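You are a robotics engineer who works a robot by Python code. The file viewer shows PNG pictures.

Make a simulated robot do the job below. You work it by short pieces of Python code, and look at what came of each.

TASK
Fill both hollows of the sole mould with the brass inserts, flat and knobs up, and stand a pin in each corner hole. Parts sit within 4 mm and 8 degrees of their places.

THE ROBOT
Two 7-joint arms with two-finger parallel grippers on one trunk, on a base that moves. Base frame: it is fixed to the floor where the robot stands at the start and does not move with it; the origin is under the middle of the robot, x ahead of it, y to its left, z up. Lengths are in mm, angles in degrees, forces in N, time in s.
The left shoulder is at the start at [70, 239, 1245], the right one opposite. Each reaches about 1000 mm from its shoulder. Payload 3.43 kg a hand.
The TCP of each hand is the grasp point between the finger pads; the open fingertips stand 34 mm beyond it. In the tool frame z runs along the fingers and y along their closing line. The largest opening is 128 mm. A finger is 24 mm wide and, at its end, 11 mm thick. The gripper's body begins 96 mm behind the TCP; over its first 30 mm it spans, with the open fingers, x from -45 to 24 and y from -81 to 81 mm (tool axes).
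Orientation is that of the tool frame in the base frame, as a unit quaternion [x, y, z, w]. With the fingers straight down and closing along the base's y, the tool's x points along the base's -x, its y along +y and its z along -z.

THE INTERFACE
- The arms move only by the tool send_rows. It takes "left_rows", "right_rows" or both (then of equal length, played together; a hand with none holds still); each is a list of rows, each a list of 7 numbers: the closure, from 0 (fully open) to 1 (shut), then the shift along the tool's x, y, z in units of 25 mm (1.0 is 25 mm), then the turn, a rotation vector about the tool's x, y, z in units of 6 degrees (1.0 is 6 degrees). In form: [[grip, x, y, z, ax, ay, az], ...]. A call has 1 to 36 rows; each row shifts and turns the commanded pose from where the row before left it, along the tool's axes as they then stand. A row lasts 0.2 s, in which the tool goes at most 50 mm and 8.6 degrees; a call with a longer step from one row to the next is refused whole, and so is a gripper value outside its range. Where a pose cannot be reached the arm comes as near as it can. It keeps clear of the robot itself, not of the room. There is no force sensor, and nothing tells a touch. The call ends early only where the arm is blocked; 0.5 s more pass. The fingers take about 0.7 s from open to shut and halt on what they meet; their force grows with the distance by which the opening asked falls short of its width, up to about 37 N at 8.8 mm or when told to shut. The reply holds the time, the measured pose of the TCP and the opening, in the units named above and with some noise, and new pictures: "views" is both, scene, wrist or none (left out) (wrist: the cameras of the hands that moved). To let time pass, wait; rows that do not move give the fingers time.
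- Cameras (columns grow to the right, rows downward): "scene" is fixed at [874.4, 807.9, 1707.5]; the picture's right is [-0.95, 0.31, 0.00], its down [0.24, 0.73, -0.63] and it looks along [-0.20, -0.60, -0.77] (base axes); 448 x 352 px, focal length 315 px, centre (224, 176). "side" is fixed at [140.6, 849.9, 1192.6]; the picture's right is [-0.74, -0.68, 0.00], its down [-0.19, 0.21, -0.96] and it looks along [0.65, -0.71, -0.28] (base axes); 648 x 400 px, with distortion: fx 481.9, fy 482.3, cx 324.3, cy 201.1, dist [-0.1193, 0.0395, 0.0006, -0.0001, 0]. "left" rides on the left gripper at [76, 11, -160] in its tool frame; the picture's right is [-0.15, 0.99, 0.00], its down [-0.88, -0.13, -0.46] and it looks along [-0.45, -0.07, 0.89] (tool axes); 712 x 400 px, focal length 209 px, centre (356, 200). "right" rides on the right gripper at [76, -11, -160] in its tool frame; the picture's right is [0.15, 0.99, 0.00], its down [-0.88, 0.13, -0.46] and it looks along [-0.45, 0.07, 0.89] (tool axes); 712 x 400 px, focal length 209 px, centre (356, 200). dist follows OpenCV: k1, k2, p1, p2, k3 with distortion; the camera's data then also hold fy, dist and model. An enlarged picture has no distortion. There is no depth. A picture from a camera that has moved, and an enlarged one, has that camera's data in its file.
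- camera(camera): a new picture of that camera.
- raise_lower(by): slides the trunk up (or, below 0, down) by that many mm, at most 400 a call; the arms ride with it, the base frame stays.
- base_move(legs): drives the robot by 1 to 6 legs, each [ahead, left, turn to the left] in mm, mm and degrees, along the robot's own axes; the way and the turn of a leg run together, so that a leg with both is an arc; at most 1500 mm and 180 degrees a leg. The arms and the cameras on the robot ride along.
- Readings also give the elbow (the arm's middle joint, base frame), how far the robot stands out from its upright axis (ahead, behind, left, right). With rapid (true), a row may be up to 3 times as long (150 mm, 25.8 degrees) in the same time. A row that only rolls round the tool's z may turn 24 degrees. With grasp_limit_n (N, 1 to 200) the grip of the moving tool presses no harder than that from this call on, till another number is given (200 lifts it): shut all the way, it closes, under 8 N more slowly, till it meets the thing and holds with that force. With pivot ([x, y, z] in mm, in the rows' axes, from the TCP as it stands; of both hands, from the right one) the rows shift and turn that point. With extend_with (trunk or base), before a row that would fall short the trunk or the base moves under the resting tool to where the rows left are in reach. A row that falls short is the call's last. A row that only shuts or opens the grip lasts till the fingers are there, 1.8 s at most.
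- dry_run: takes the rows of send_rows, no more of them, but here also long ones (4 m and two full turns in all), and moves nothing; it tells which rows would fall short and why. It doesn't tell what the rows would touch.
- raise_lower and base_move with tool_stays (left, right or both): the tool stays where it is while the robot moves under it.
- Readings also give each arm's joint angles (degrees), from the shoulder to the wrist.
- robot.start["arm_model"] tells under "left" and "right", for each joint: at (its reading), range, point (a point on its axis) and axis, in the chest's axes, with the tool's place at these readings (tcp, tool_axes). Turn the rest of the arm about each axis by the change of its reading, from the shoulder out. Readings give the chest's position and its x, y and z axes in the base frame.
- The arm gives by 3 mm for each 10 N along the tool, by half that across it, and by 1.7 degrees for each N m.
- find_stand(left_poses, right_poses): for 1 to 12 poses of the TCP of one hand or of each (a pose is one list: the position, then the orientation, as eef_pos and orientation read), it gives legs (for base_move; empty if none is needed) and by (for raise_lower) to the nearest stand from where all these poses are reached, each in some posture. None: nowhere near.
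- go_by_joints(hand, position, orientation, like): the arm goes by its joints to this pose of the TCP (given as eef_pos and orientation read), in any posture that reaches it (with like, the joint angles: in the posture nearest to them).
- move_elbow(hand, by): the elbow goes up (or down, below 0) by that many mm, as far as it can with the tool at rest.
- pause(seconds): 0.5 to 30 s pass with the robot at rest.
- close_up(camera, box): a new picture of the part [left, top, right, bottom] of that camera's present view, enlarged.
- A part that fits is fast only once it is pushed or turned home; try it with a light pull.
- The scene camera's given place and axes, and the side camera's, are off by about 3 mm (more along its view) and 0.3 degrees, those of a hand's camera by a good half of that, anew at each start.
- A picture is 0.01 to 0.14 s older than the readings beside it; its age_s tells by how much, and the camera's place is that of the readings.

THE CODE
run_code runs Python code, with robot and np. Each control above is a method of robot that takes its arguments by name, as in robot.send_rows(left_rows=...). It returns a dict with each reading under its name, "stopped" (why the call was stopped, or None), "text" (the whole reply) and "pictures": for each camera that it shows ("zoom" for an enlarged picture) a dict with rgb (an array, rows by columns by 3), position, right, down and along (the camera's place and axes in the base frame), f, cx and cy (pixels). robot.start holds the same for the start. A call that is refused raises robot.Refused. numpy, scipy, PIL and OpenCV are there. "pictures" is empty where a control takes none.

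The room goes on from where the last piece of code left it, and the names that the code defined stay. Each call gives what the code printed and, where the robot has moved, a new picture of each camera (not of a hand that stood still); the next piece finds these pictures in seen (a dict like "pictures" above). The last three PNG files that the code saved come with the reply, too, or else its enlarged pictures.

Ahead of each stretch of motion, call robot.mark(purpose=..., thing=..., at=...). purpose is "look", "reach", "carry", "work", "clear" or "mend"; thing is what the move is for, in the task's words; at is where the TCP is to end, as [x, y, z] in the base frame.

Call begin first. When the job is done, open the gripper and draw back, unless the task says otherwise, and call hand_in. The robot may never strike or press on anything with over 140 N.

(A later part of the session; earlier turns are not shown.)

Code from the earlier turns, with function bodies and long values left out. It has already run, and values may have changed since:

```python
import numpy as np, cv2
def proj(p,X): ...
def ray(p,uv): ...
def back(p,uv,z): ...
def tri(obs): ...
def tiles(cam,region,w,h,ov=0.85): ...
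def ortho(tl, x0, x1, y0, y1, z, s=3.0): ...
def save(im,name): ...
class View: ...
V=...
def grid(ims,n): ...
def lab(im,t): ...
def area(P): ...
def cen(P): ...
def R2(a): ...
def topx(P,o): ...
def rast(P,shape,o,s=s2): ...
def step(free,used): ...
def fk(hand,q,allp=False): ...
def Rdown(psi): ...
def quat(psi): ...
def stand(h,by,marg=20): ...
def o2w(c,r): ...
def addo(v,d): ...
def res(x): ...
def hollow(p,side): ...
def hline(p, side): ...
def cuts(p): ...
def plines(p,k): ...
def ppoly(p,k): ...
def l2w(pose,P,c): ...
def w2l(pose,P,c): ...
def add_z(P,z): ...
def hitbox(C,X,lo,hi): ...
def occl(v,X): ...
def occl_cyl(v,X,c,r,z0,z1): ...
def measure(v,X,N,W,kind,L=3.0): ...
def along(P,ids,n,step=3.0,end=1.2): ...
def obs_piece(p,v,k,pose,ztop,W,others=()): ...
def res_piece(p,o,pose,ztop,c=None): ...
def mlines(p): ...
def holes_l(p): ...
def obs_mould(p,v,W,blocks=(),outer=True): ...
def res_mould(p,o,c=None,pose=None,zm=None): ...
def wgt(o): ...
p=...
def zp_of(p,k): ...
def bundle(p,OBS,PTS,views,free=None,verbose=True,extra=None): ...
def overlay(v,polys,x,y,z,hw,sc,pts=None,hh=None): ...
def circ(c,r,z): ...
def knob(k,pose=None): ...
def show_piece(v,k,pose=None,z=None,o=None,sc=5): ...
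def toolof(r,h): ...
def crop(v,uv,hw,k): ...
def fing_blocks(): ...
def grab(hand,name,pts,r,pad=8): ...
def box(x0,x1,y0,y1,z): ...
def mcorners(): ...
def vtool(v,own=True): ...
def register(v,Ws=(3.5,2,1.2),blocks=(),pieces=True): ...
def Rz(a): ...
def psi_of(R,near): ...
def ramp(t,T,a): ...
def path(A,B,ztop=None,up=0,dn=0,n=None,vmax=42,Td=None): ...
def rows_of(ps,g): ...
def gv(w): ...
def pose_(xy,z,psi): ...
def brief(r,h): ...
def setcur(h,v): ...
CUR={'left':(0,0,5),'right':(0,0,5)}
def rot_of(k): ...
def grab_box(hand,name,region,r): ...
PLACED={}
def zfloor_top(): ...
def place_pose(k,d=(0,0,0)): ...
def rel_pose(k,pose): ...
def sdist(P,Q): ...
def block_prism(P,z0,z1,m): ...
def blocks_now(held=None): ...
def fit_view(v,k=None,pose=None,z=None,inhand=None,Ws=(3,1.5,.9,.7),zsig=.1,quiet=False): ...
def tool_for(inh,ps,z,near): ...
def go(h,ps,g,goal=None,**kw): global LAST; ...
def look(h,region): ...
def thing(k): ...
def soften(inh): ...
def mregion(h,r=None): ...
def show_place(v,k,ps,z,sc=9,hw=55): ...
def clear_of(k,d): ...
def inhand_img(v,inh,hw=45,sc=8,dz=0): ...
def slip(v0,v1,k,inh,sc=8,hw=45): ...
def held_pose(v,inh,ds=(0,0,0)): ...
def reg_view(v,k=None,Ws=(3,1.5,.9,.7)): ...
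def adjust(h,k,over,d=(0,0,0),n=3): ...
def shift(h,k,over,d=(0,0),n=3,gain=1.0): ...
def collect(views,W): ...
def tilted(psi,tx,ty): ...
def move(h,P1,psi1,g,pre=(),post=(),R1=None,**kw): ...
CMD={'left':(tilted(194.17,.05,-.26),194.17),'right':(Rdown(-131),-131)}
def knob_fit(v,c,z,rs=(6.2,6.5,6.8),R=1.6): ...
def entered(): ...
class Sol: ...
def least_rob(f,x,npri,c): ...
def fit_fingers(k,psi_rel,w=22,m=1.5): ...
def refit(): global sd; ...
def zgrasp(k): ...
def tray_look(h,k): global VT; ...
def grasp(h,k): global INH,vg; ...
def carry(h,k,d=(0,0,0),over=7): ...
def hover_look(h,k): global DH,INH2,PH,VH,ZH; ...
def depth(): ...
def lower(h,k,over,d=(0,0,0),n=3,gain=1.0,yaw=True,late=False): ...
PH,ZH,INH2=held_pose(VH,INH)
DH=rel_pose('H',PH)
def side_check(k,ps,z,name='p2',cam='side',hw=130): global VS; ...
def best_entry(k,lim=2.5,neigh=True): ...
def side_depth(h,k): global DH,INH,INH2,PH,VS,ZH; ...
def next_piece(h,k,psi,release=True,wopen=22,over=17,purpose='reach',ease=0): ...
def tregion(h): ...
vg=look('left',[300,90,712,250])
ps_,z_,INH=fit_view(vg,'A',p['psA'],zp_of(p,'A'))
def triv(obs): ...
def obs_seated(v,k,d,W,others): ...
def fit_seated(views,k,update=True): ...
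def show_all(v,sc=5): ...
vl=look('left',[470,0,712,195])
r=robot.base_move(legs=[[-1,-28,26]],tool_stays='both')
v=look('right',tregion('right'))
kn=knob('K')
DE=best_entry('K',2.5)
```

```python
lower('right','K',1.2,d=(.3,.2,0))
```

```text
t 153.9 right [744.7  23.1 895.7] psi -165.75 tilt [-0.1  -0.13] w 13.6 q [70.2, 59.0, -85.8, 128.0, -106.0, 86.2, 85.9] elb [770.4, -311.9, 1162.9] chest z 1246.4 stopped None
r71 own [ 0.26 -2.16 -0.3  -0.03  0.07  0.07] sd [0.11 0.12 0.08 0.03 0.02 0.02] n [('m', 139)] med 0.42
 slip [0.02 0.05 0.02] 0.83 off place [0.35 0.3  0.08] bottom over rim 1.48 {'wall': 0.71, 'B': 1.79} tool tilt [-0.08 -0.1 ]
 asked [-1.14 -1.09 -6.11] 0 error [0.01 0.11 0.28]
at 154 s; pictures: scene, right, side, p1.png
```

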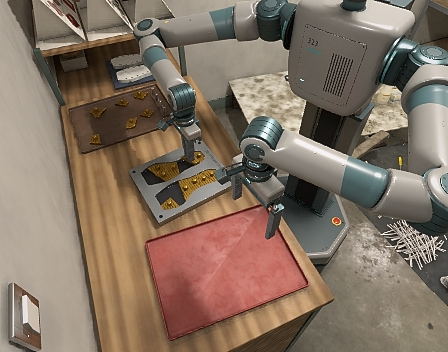

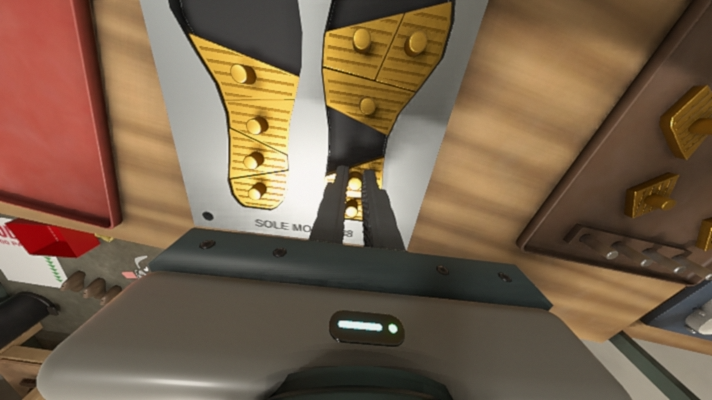

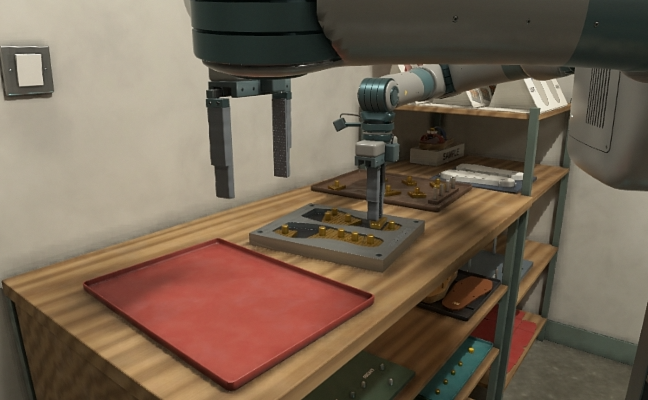

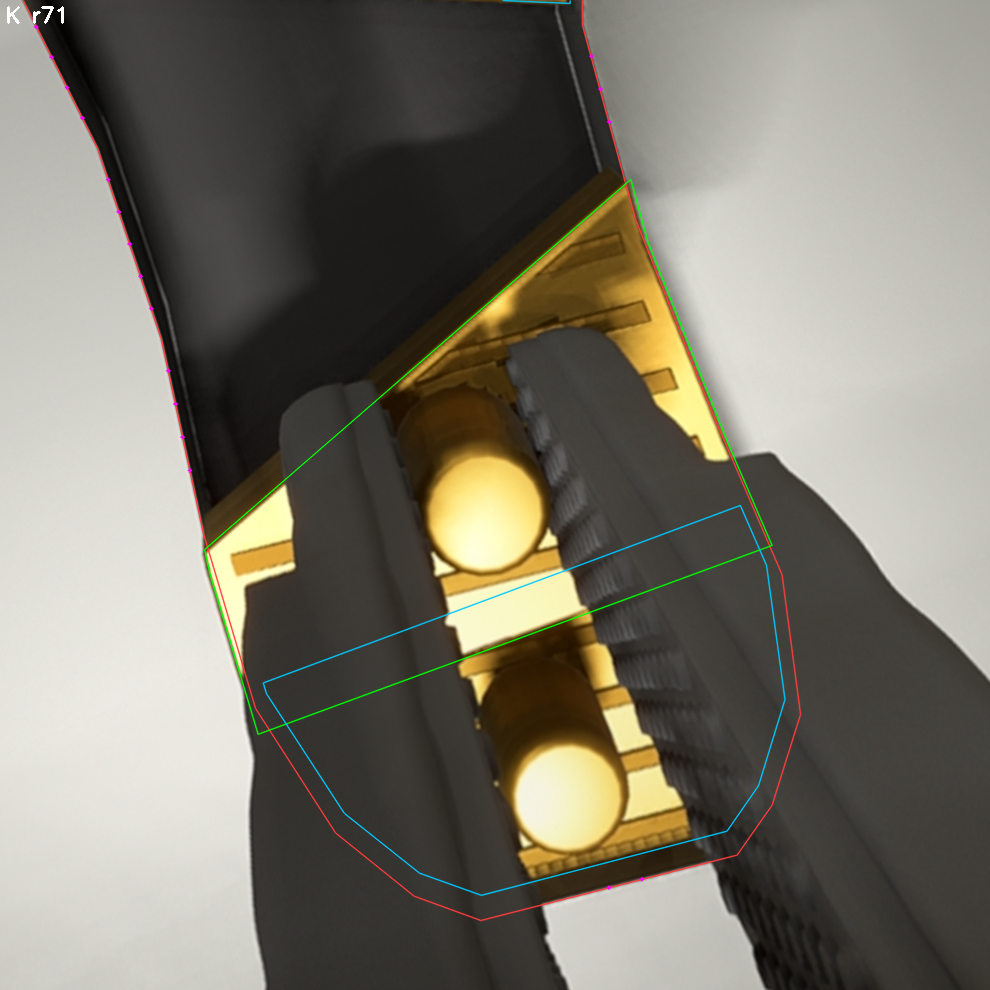

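```python
lower('right','K',-2.5,d=(.3,-.1,0),n=2)
if depth()<-1.6: lower('right','K',-14.3,d=(-1.1,-.8,0),n=4,yaw=False,late=True)
```

```text
t 154.9 right [744.8  23.  891.3] psi -165.75 tilt [-0.1  -0.13] w 13.6 q [69.8, 59.0, -85.9, 127.9, -106.5, 85.9, 85.9] elb [767.5, -312.7, 1165.1] chest z 1246.4 stopped None
r72 own [-0.69 -1.96 -1.62  0.06  0.03  0.08] sd [0.11 0.12 0.08 0.03 0.02 0.02] n [('m', 137)] med 0.42
 slip [ 0.02  0.02 -0.  ] 0.82 off place [-0.43 -0.16  0.07] bottom over rim -2.63 {'wall': 0.9, 'B': 0.96} tool tilt [-0.1  -0.09]
 asked [ 0.05 -0.4  -3.98] 0 error [-0.68 -0.24 -0.13]
t 156.0 right [746.4  22.8 879. ] psi -165.64 tilt [-0.1  -0.13] w 13.6 q [68.6, 58.9, -86.4, 127.2, -107.8, 85.0, 85.5] elb [769.1, -313.1, 1159.0] chest z 1246.4 stopped None
r73 own [-0.62 -1.61 -0.92 -0.02 -0.01 -0.01] sd [0.1  0.11 0.07 0.03 0.02 0.02] n [('m', 126)] med 0.41
 slip [0.02 0.02 0.06] 0.82 off place [-0.02 -0.83  0.09] bottom over rim -13.88 {'wall': 0.17, 'B': 1.31} tool tilt [-0.13 -0.07]
 asked [ -0.49  -0.79 -11.67] 0 error [1.07 0.22 0.42]
at 156 s; pictures: scene, right, side, p1.png
```

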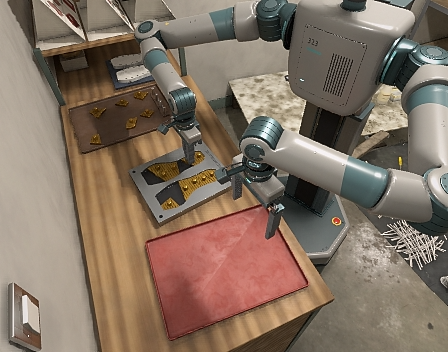

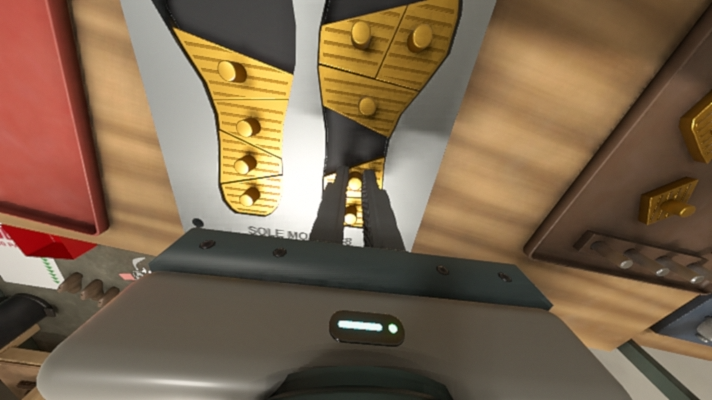

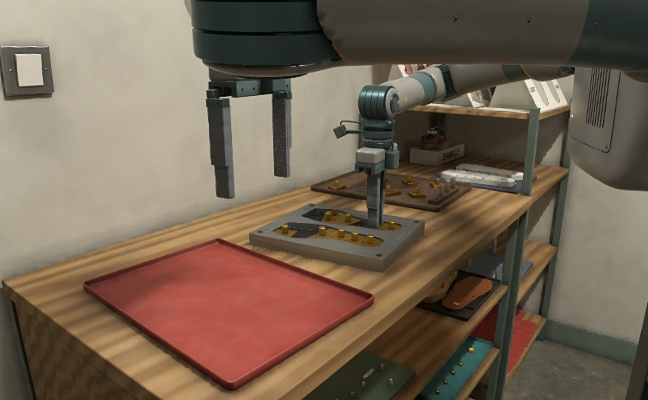

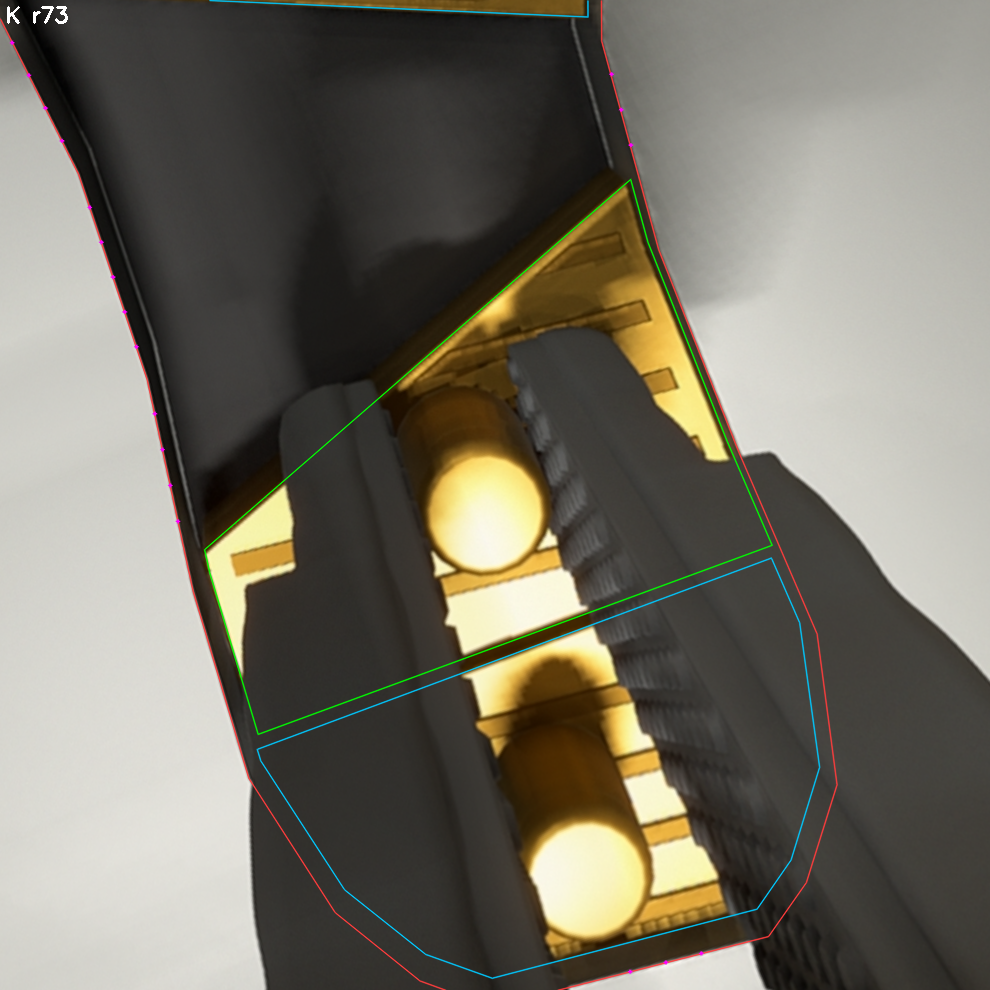

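```python
lower('right','K',depth()+.2,d=(-1.5,-.9,0),n=2,yaw=False)
```

```text
t 156.7 right [744.8  22.  880.7] psi -165.75 tilt [0. 0.] w 13.6 q [68.5, 59.0, -86.3, 127.6, -108.1, 85.0, 85.8] elb [768.8, -312.7, 1159.4] chest z 1246.4 stopped None
r74 own [-0.23 -1.9  -0.79 -0.    0.04  0.  ] sd [0.1  0.12 0.07 0.03 0.02 0.02] n [('m', 124)] med 0.46
 slip [0.02 0.03 0.06] 0.83 off place [-1.34 -0.94  0.07] bottom over rim -13.88 {'wall': 0.14, 'B': -0.03} tool tilt [0.02 0.03]
 asked [-1.42 -0.43  0.2 ] 0 error [ 0.06 -0.06 -0.19]
at 157 s; pictures: scene, side, p1.png
```

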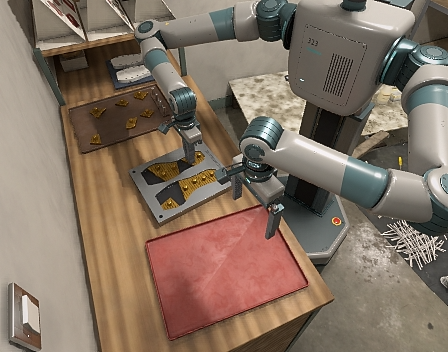

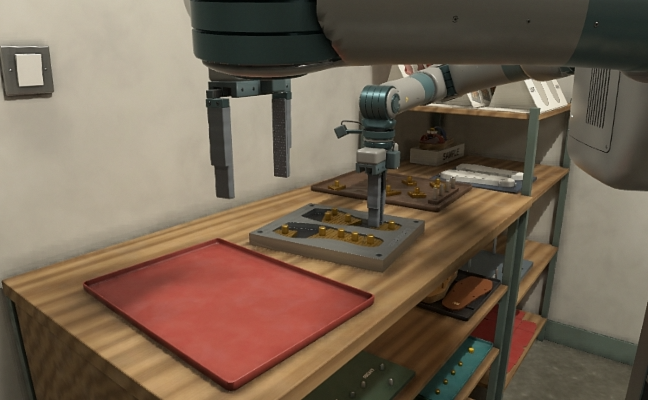

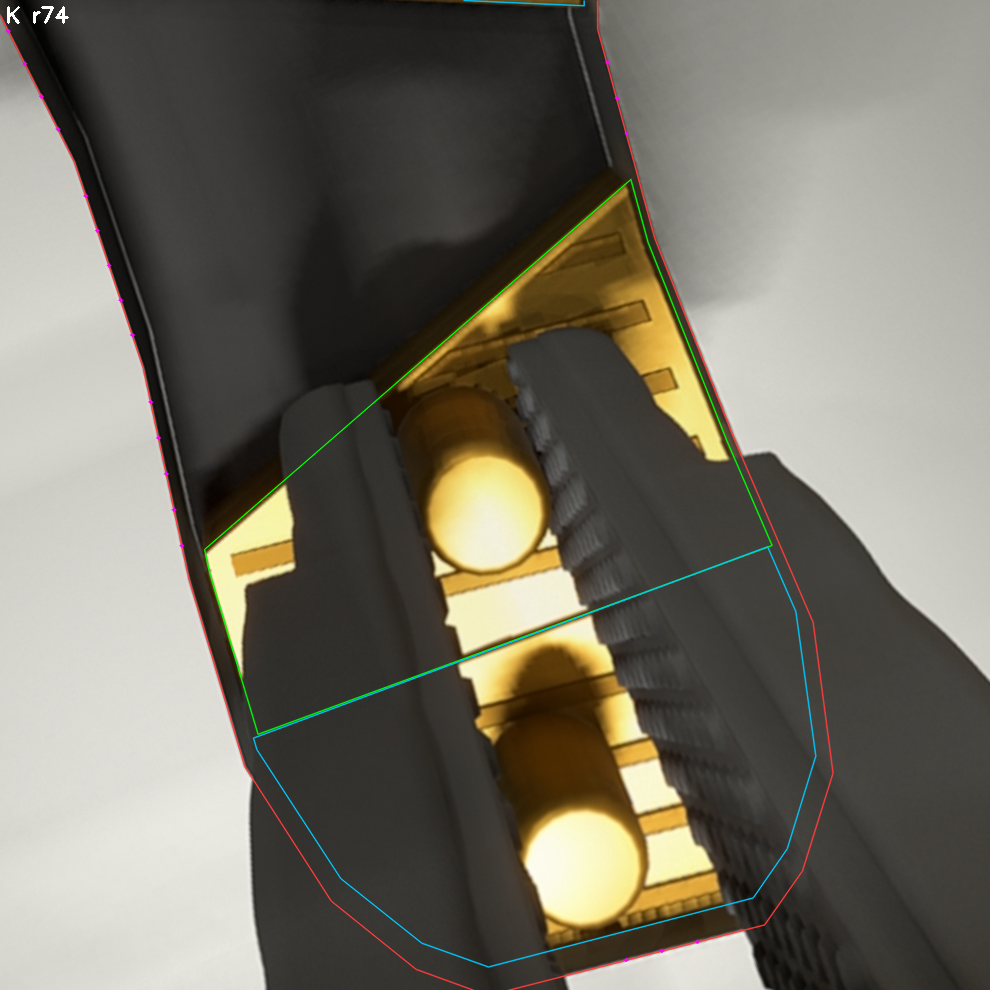

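```python
PLACED['K']=DH.copy(); V[VH.name]=VH
for k in 'CAE': fit_seated([VH],k,False)
DE=best_entry('N',2)
next_piece('right','N',-165.7-rot_of('N')); tray_look('right','N'); grasp('right','N')
```

```text
seated C [-0.86 -0.21 -0.08] -> [-0.69  0.13 -0.17 -0.03] n 65 med 0.39
 seated A [-0.21  0.12 -0.17] -> [-0.19 -0.11 -0.22 -0.09] n 43 med 0.29
 seated E [-0.56  0.26 -0.  ] -> [-0.8   0.25 -0.05 -0.3 ] n 40 med 0.32
entry N (np.float64(0.7949999999999999), np.float64(-0.75), np.float64(0.0), {'wall': 0.84, 'C': 0.9, 'K': 1.9})
t 157.3 right [743.   20.7 880. ] psi -165.64 tilt [-0.13  0.1 ] w 21.8 q [68.4, 59.1, -86.3, 127.6, -108.0, 84.9, 85.8] elb [764.8, -315.6, 1156.8] chest z 1246.4 stopped None
t 161.6 right [1056.  -401.9  884.9] psi -130.97 tilt [-0.36 -0.04] w 29.7 q [68.9, 72.8, -81.2, 47.8, -86.9, 77.6, -43.8] elb [721.8, -399.7, 1197.3] chest z 1247.9 stopped None
r75 own [ 0.17  0.05 -0.04 -0.15 -0.05 -0.05] sd [0.22 0.26 0.23 0.06 0.05 0.03] n [('M', 15), ('N', 18), ('L', 21), ('O', 7)] med 0.39
 tool [1055.52 -401.29  884.58] knob off [1.43 1.53] psi -130.95 cmd -130.79 tilt [-0.25 -0.04]
knob fit 0.49 0.2 -0.2 6.2
t 163.0 right [1058.2 -399.5  869.8] psi -131.07 tilt [-0.46 -0.09] w 14.1 q [67.5, 71.5, -81.2, 46.0, -86.3, 76.2, -44.4] elb [724.2, -393.9, 1188.6] chest z 1247.8 stopped None
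r76 own [-0.67 -0.54 -0.2  -0.05  0.05 -0.05] sd [0.38 0.45 0.27 0.08 0.07 0.07] n [('M', 10), ('L', 24)] med 0.23
 piece N shift [ 0.21 -0.38 -0.22  0.01] sd [0.18 0.25 0.13 0.1 ] z 832.17 [(5, 4, 0.14), (6, 4, 0.1), (21, 4, 0.09), (28, 3, -0.28), (29, 20, -0.0)]
 in hand [ 0.32 -3.   38.37] [-0.01 -0.32 -0.19]
at 163 s; pictures: scene, right, side, p2.png
```

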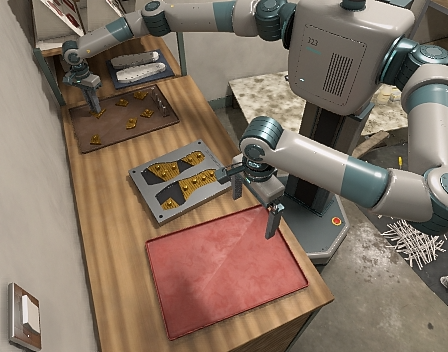

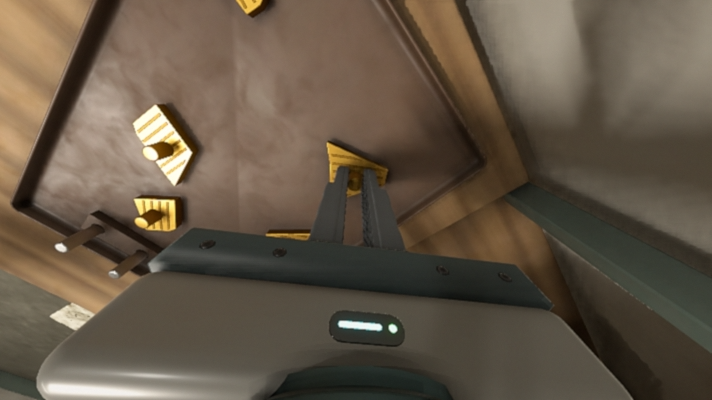

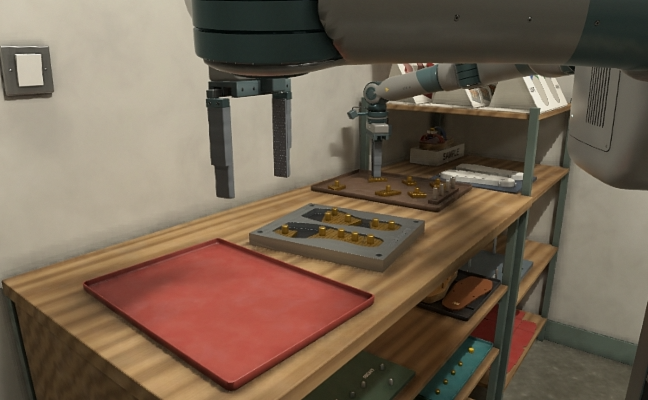

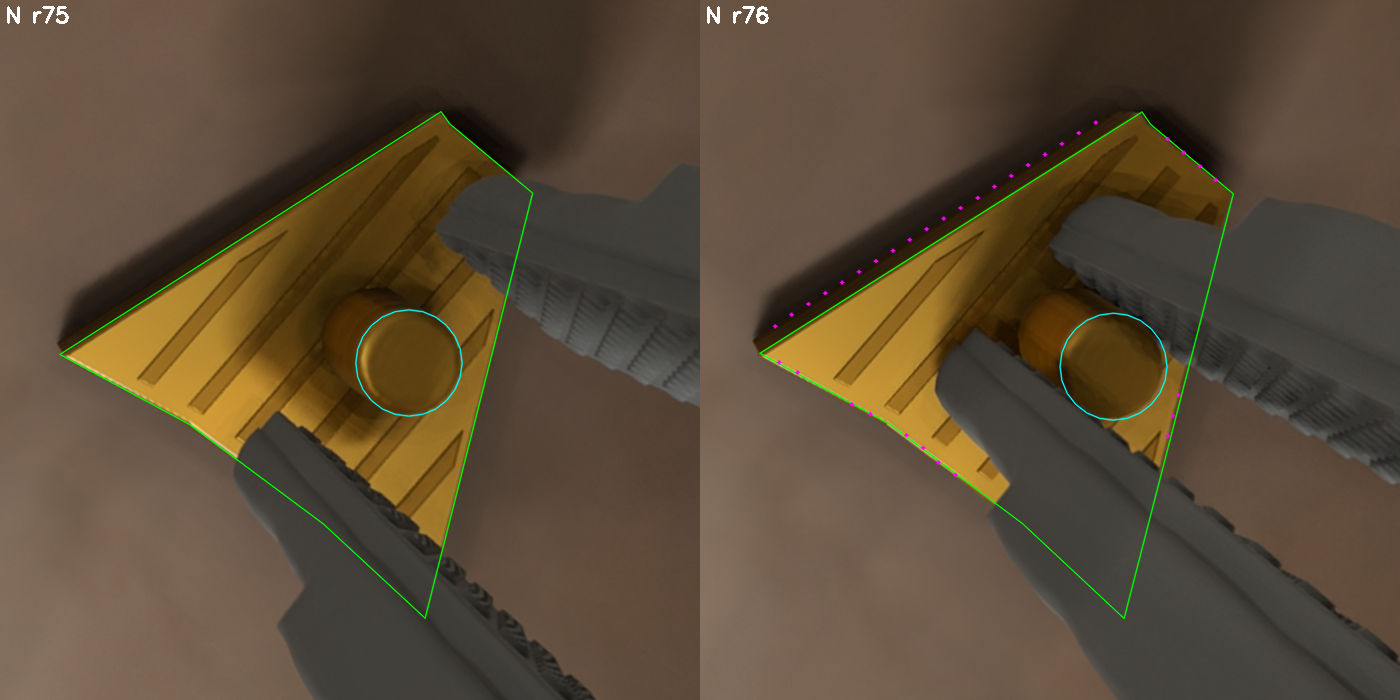

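```python
carry('right','N',d=(-.6,0,0)); hover_look('right','N'); side_depth('right','N')
```

```text
t 167.4 right [772.8  36.3 902.5] psi -165.3 tilt [-0.01  0.11] w 14.0 q [73.2, 57.8, -86.1, 123.3, -103.4, 86.2, 82.2] elb [775.7, -300.7, 1168.1] chest z 1240.8 stopped None
r77 own [ 0.32 -0.69 -1.67  0.09  0.06 -0.03] sd [0.14 0.13 0.07 0.03 0.03 0.02] n [('m', 133)] med 0.43
 slip [0.02 0.16 0.04] 0.73 off place [-1.01  0.15  0.42] bottom over rim 7.97 {'wall': 0.4, 'C': 0.97, 'K': 1.56} tool tilt [-0.03 -0.01]
 side: lower by -0.65 n 28 low 7 med 1.35
at 167 s; pictures: scene, right, side, p1.png
```

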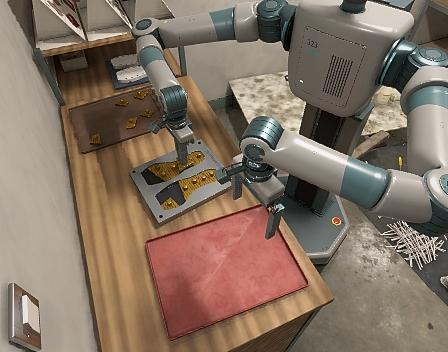

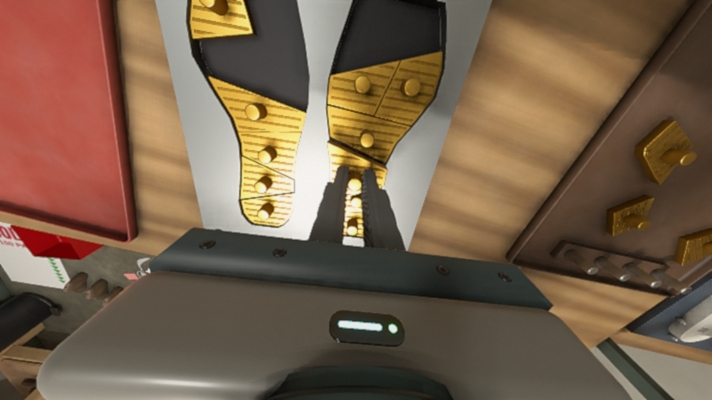

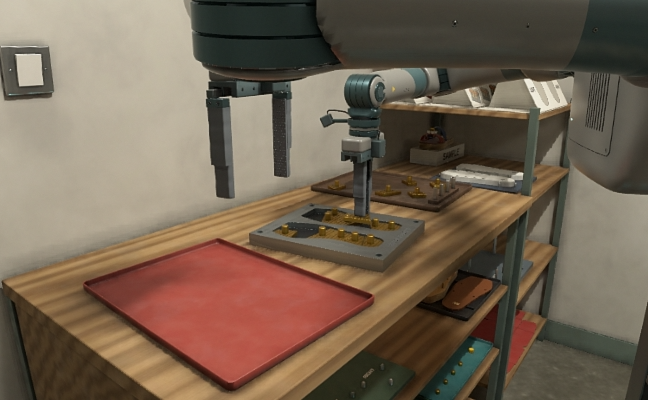

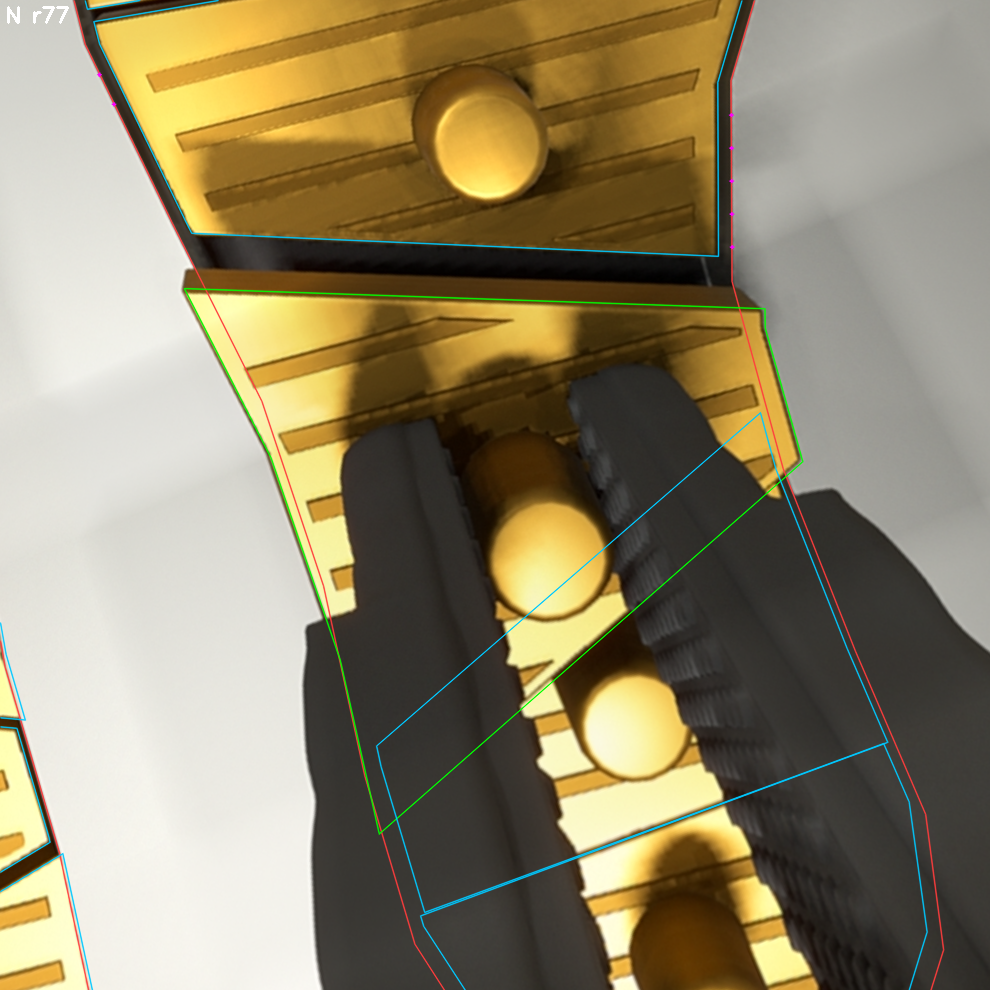

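```python
def nudge_inhand(k,dx,dy,dz):
    global INH,PH,ZH,INH2,DH
    P,Rt=vtool(VH); w=np.r_[R2(p['mp'][2])@[dx,dy],dz]
    BIAS[k]=Rt.T@w
    PH,ZH,INH2=held_pose(VH,(INH[0]+BIAS[k],INH[1],INH[2])); DH=rel_pose(k,PH); print(DH,depth())
BIAS={}
def hover_look(h,k):
    global VH,PH,ZH,INH2,DH
    VH=look(h,mregion(h)); reg_view(VH,k)
    ds,cc,im=slip(vg,VH,k,INH); use=ds if (abs(ds).max()>.35 and cc>.4) else np.zeros(3)
    PH,ZH,INH2=held_pose(VH,(INH[0]+BIAS.get(k,0),INH[1],INH[2]),use); setcur(h,VH)
    DH=rel_pose(k,PH); P,R=vtool(VH)
    print(' slip',np.round(ds,2),round(cc,2),'off place',np.round(DH,2),'bottom over rim',round(depth(),2),clear_of(k,DH),'tool tilt',np.round(np.degrees(R[:2,2]),2))
    save(show_place(VH,k,PH,ZH),'p1'); return DH
nudge_inhand('N',.45,.08,.5)
lower('right','N',-1.9,d=(-.3,0,0))
```

```text
[-0.55520585  0.22656793  0.42397065] 8.470829896159216
t 168.3 right [775.3  36.  892.4] psi -165.99 tilt [-0.11 -0.01] w 14.0 q [72.2, 57.6, -86.4, 122.6, -104.3, 85.4, 82.3] elb [776.0, -303.2, 1166.9] chest z 1240.8 stopped None
r78 own [-1.64 -1.18 -0.68  0.11  0.05 -0.04] sd [0.13 0.13 0.07 0.03 0.03 0.02] n [('m', 129)] med 0.45
 slip [0.02 0.15 0.03] 0.73 off place [ 0.87 -0.08 -0.08] bottom over rim -1.15 {'wall': 0.92, 'C': -0.49, 'K': 3.27} tool tilt [-0.1  0. ]
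 asked [  0.28  -0.16 -10.37] -0.42 error [1.19 0.21 0.75]
at 168 s; pictures: scene, right, side, p1.png
```

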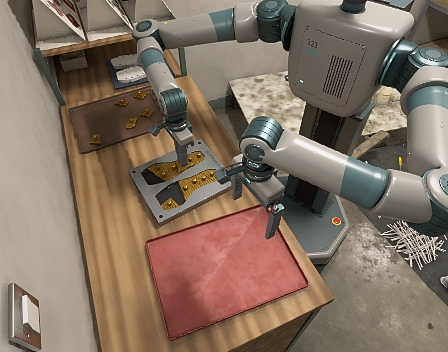

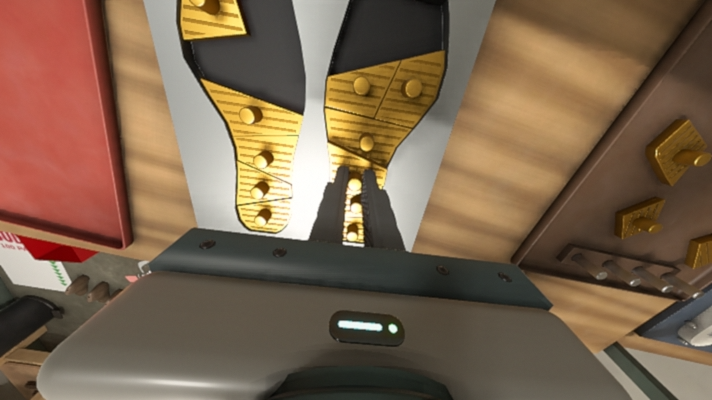

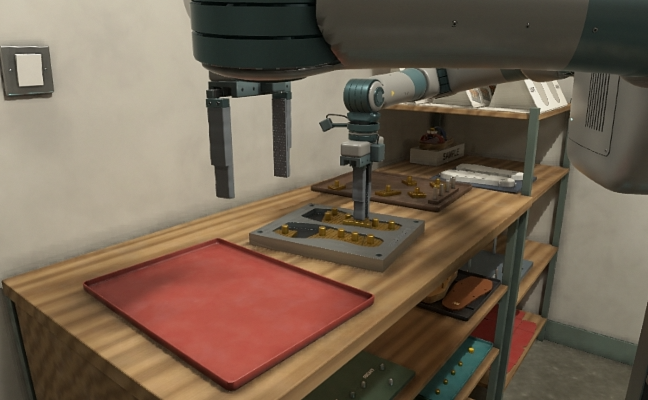

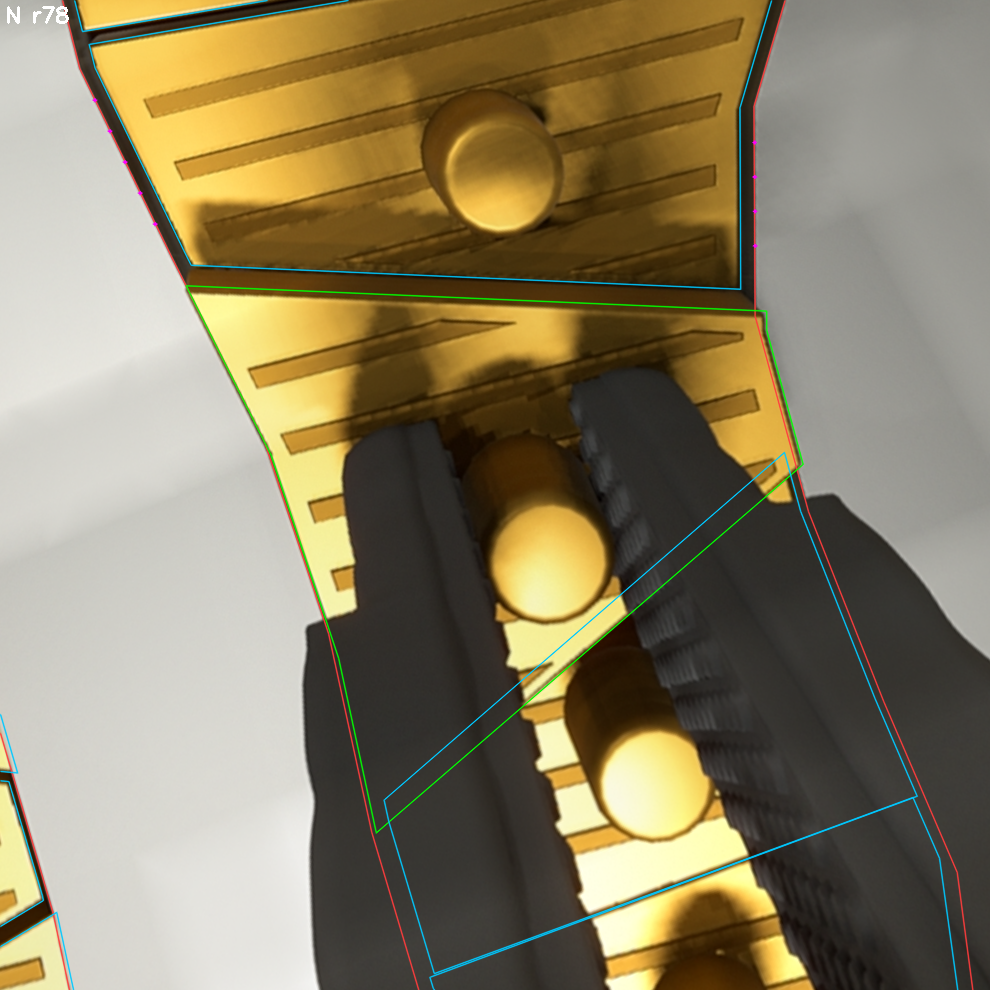

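```python
lower('right','N',-2.8,d=(-1.2,.4,0),n=2)
c=clear_of('N',DH)
if min(c['C'],c['K'])>1.0 and depth()<-2: lower('right','N',-14.3,d=(-1.3,.4,0),n=4,yaw=False)
```

```text
t 168.9 right [772.1  36.  890.8] psi -165.99 tilt [0. 0.] w 14.1 q [72.0, 57.6, -86.5, 123.1, -104.7, 85.4, 82.9] elb [774.7, -301.9, 1165.5] chest z 1240.8 stopped None
r79 own [-0.73 -1.83 -0.64  0.11  0.02 -0.03] sd [0.13 0.13 0.07 0.03 0.03 0.02] n [('m', 126)] med 0.47
 slip [0.01 0.09 0.01] 0.73 off place [-2.06  0.21 -0.18] bottom over rim -3.03 {'wall': 0.42, 'C': 2.2, 'K': 0.74} tool tilt [-0.05 -0.03]
 asked [-2.13 -0.05 -1.65] 0 error [-0.82 -0.37 -0.23]
at 169 s; pictures: scene, side, p1.png
```

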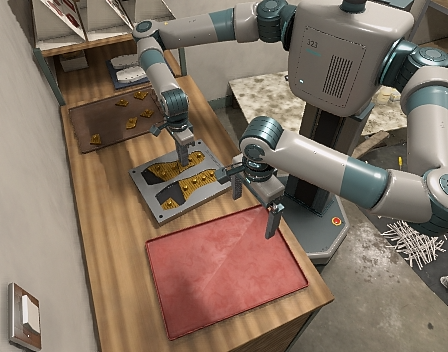

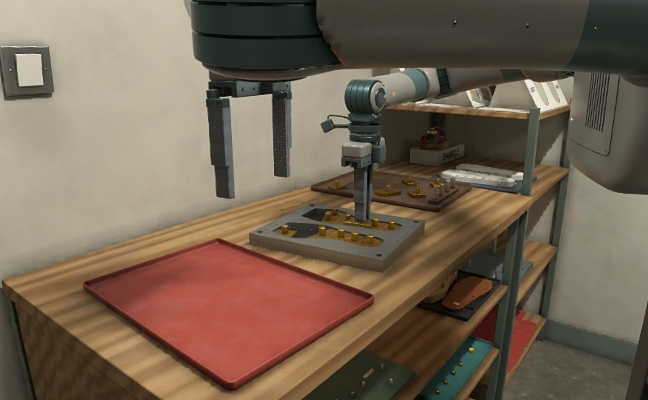

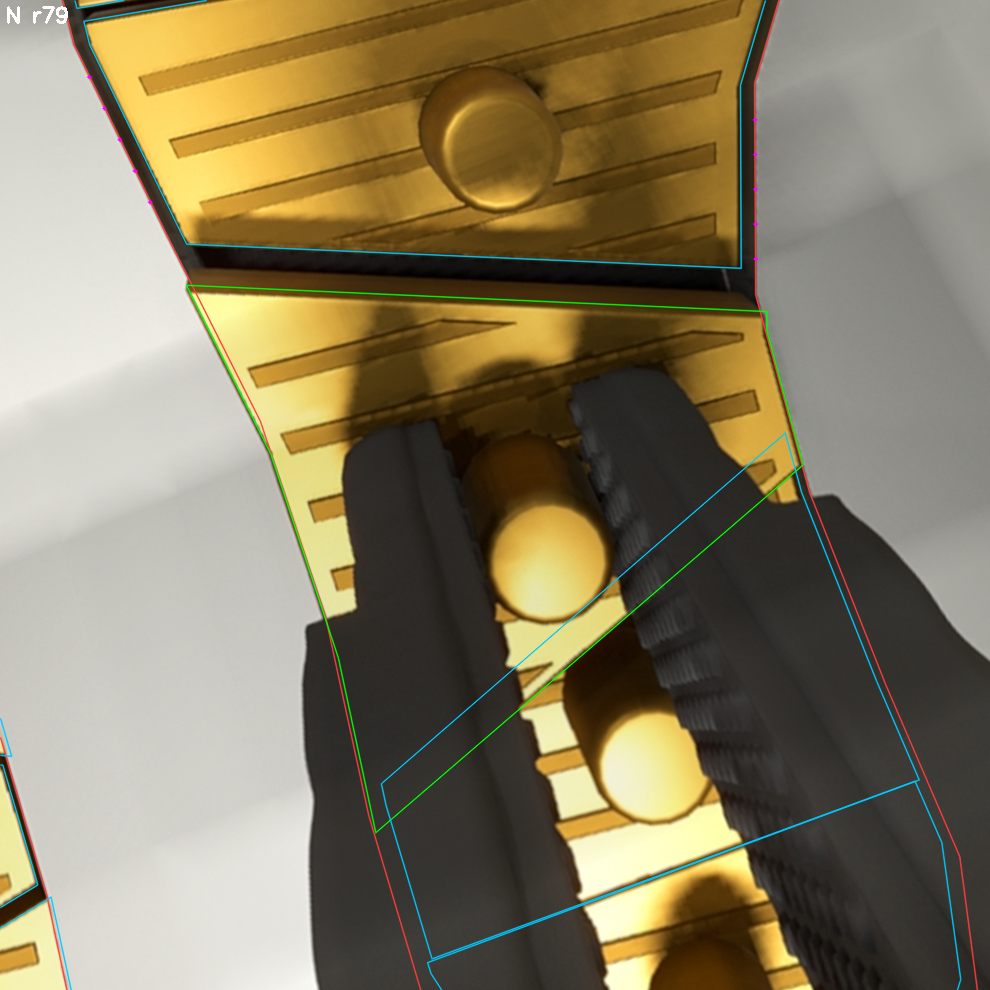

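```python
lower('right','N',-6,d=(-1.4,.3,0),n=2,yaw=False)
if depth()<-5: lower('right','N',-14.3,d=(-1.2,0,0),n=3,yaw=False)
```

```text
t 169.7 right [772.3  36.1 887.3] psi -165.99 tilt [0. 0.] w 14.1 q [71.7, 57.5, -86.6, 122.8, -105.1, 85.2, 82.8] elb [775.5, -300.2, 1163.4] chest z 1240.8 stopped None
r80 own [-0.59 -0.96 -0.58  0.04  0.01 -0.04] sd [0.12 0.13 0.07 0.03 0.02 0.02] n [('m', 126)] med 0.46
 slip [0.02 0.06 0.01] 0.74 off place [-1.64  0.3  -0.17] bottom over rim -6.45 {'wall': 0.43, 'C': 1.83, 'K': 1.16} tool tilt [-0.06 -0.08]
 asked [ 0.62  0.25 -2.97] 0 error [-0.22 -0.03 -0.45]
t 170.6 right [772.9  37.1 880.4] psi -165.86 tilt [-0.11 -0.01] w 14.0 q [70.9, 57.3, -86.9, 122.2, -105.8, 84.5, 82.3] elb [774.9, -303.8, 1156.3] chest z 1240.7 stopped None
r81 own [-0.22 -1.73 -0.37  0.1  -0.04 -0.02] sd [0.12 0.13 0.07 0.04 0.02 0.02] n [('m', 125)] med 0.49
 slip [0.02 0.09 0.01] 0.72 off place [-0.51  0.51 -0.07] bottom over rim -14.0 {'wall': 0.44, 'C': 0.86, 'K': 2.3} tool tilt [-0.09  0.01]
 asked [ 0.5  -0.18 -7.85] 0 error [0.57 0.6  0.3 ]
at 171 s; pictures: scene, right, side, p1.png
```

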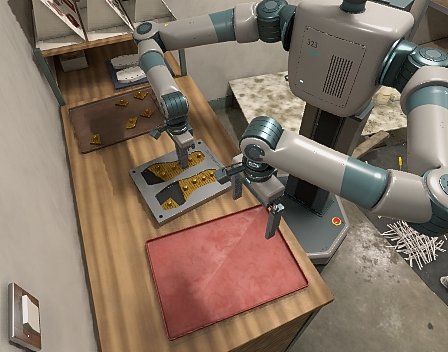

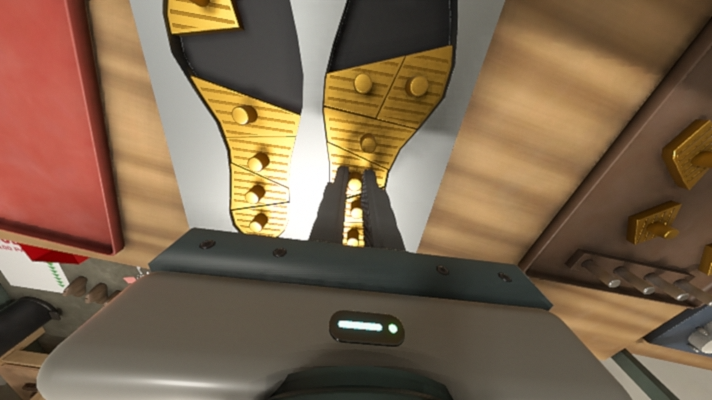

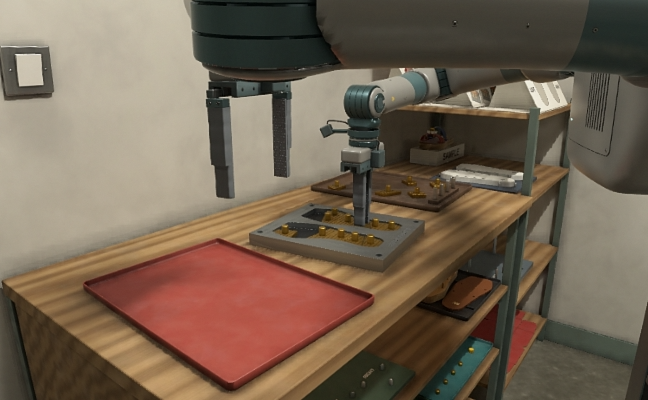

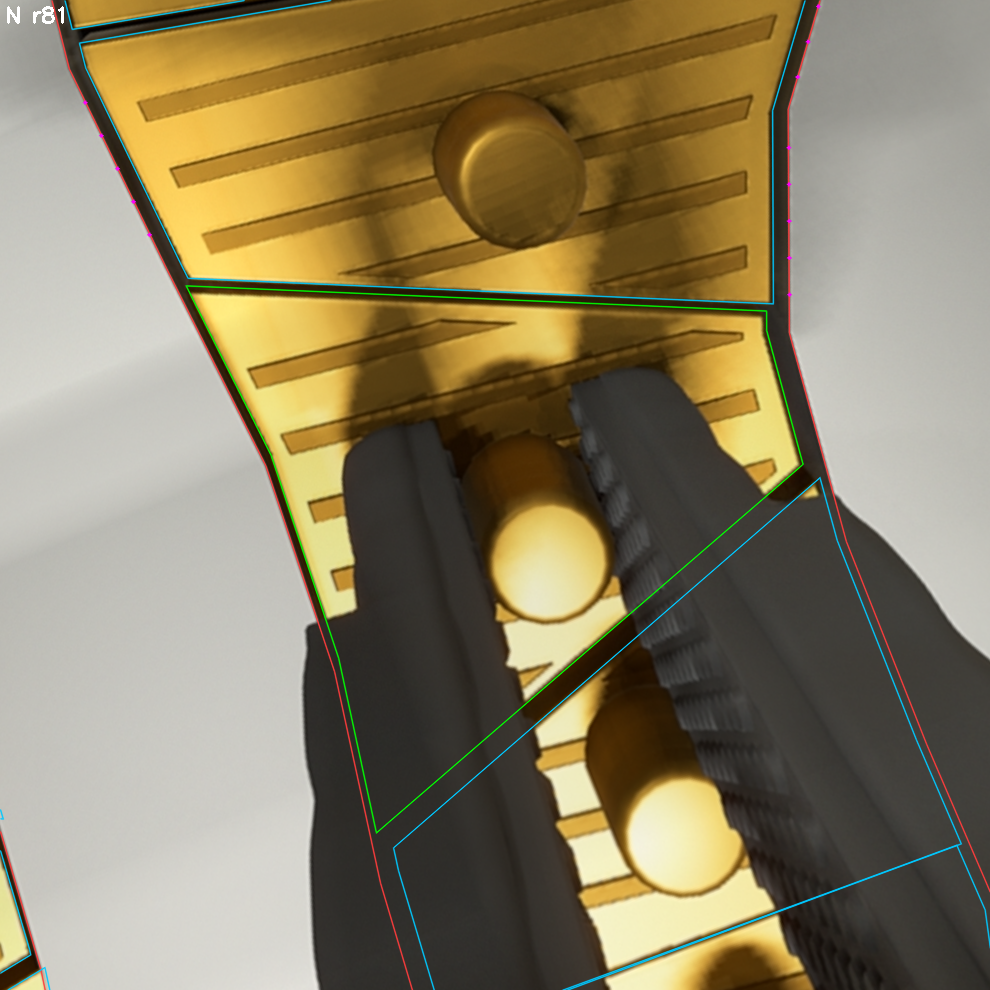

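```python
PLACED['N']=DH.copy(); V[VH.name]=VH
print(fit_fingers('J',138))
next_piece('right','J',-50.); tray_look('right','J'); grasp('right','J')
```

```text
(np.float64(6.6), np.float64(6.3))
t 171.3 right [773.2  37.5 880.3] psi -165.86 tilt [-0.11 -0.01] w 21.9 q [70.9, 57.3, -86.8, 122.0, -105.7, 84.4, 82.2] elb [774.9, -303.8, 1156.3] chest z 1240.8 stopped None
t 175.6 right [1071.3 -222.   885.9] psi -50.31 tilt [-0.21  0.1 ] w 30.0 q [73.3, 64.0, -83.0, 59.9, -92.2, 79.3, -102.9] elb [758.3, -343.8, 1190.5] chest z 1247.5 stopped None
r82 own [-0.03 -0.28  0.3   0.01 -0.09 -0.08] sd [0.1  0.14 0.14 0.03 0.03 0.01] n [('J', 26), ('P', 41), ('M', 28), ('L', 41), ('O', 21)] med 0.66
 tool [1072.27 -222.01  886.33] knob off [1.34 0.3 ] psi -50.25 cmd -50.0 tilt [-0.13  0.17]
knob fit 0.68 -0.1 -1.2 6.8
t 177.1 right [1074.  -224.2  870. ] psi -49.9 tilt [-0.41 -0.06] w 13.7 q [71.8, 62.9, -83.0, 57.7, -91.9, 77.8, -104.5] elb [761.1, -337.4, 1183.6] chest z 1247.6 stopped None
r83 own [ 0.1  -1.12 -1.59  0.05 -0.03 -0.02] sd [0.1  0.18 0.17 0.03 0.03 0.02] n [('P', 42), ('M', 26), ('L', 42), ('O', 21)] med 0.43
 piece J shift [-0.56  0.17  0.13  0.02] sd [0.13 0.09 0.13 0.1 ] z 832.18 [(28, 3, 0.19), (29, 13, 0.02), (30, 11, 0.01)]
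 in hand [-0.23  2.78 36.84] [-38.29   0.18  -0.23]
at 177 s; pictures: scene, right, side, p2.png
```

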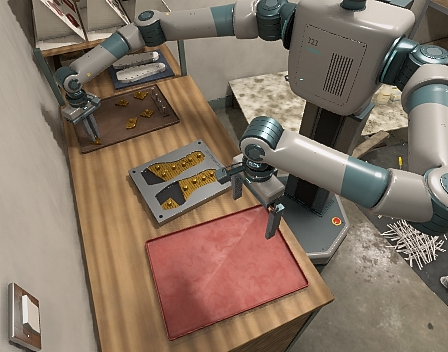

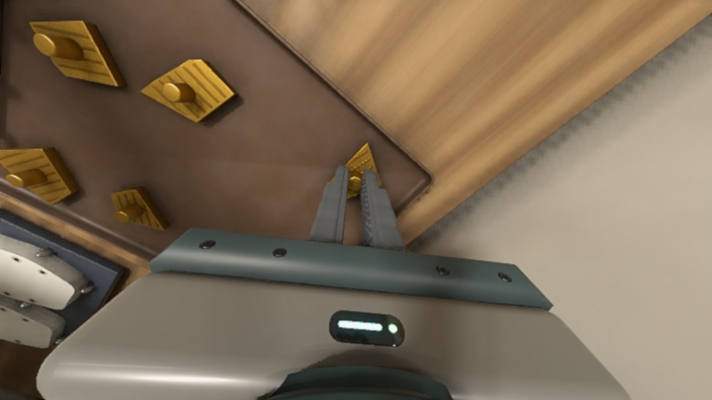

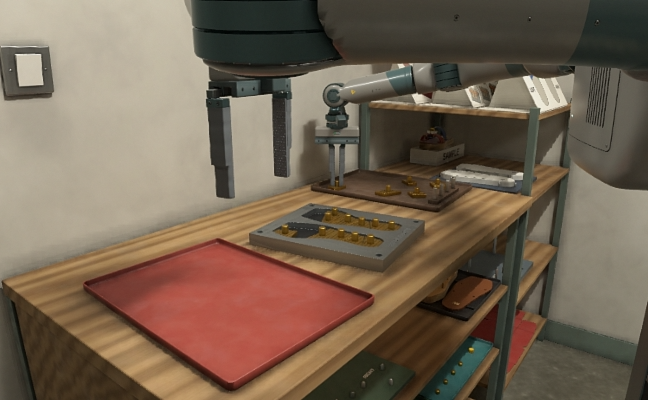

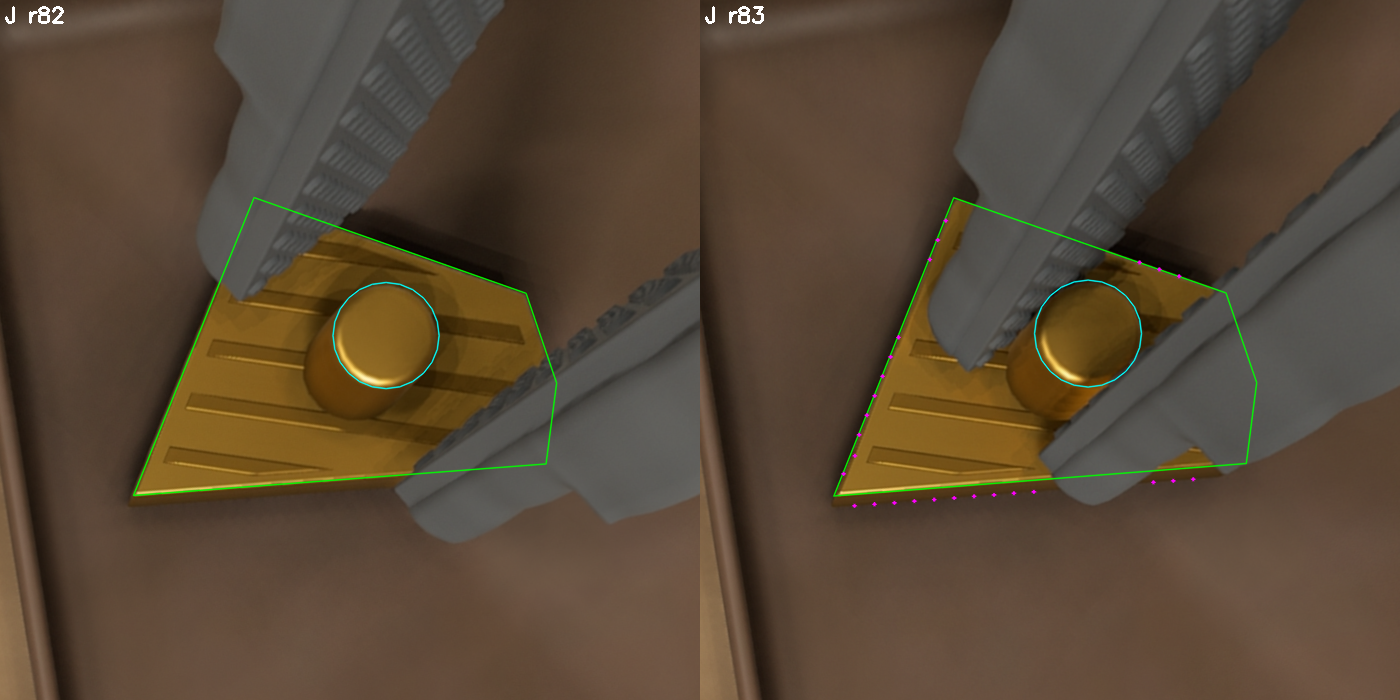

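```python
DE=np.array([-.3,-4.5,0]); print(clear_of('J',DE)); carry('right','J',d=DE); hover_look('right','J'); side_depth('right','J')
```

```text
{'wall': 4.9, 'F': 1.91, 'I': 2.25}
t 183.2 right [824.7 172.2 900.5] psi -207.66 tilt [-0.33  0.08] w 13.7 q [75.1, 39.0, -84.7, 101.2, -102.1, 88.0, 120.6] elb [807.9, -164.8, 1158.3] chest z 1244.7 stopped None
r84 own [-1.39 -1.33 -1.49  0.03  0.01 -0.02] sd [0.1  0.1  0.07 0.03 0.02 0.01] n [('m', 205)] med 0.26
 slip [ 0.76 -0.1  -0.46] 0.31 off place [ 0.23 -5.05  0.03] bottom over rim 7.35 {'wall': 5.63, 'F': 2.53, 'I': 1.84} tool tilt [-0.36 -0.03]
 side: lower by 0.24 n 23 low 16 med 0.57
 off place [ 0.15 -5.    0.03] depth 7.1 {'wall': 5.55, 'F': 2.44, 'I': 1.91}
at 183 s; pictures: scene, right, side, p1.png
```

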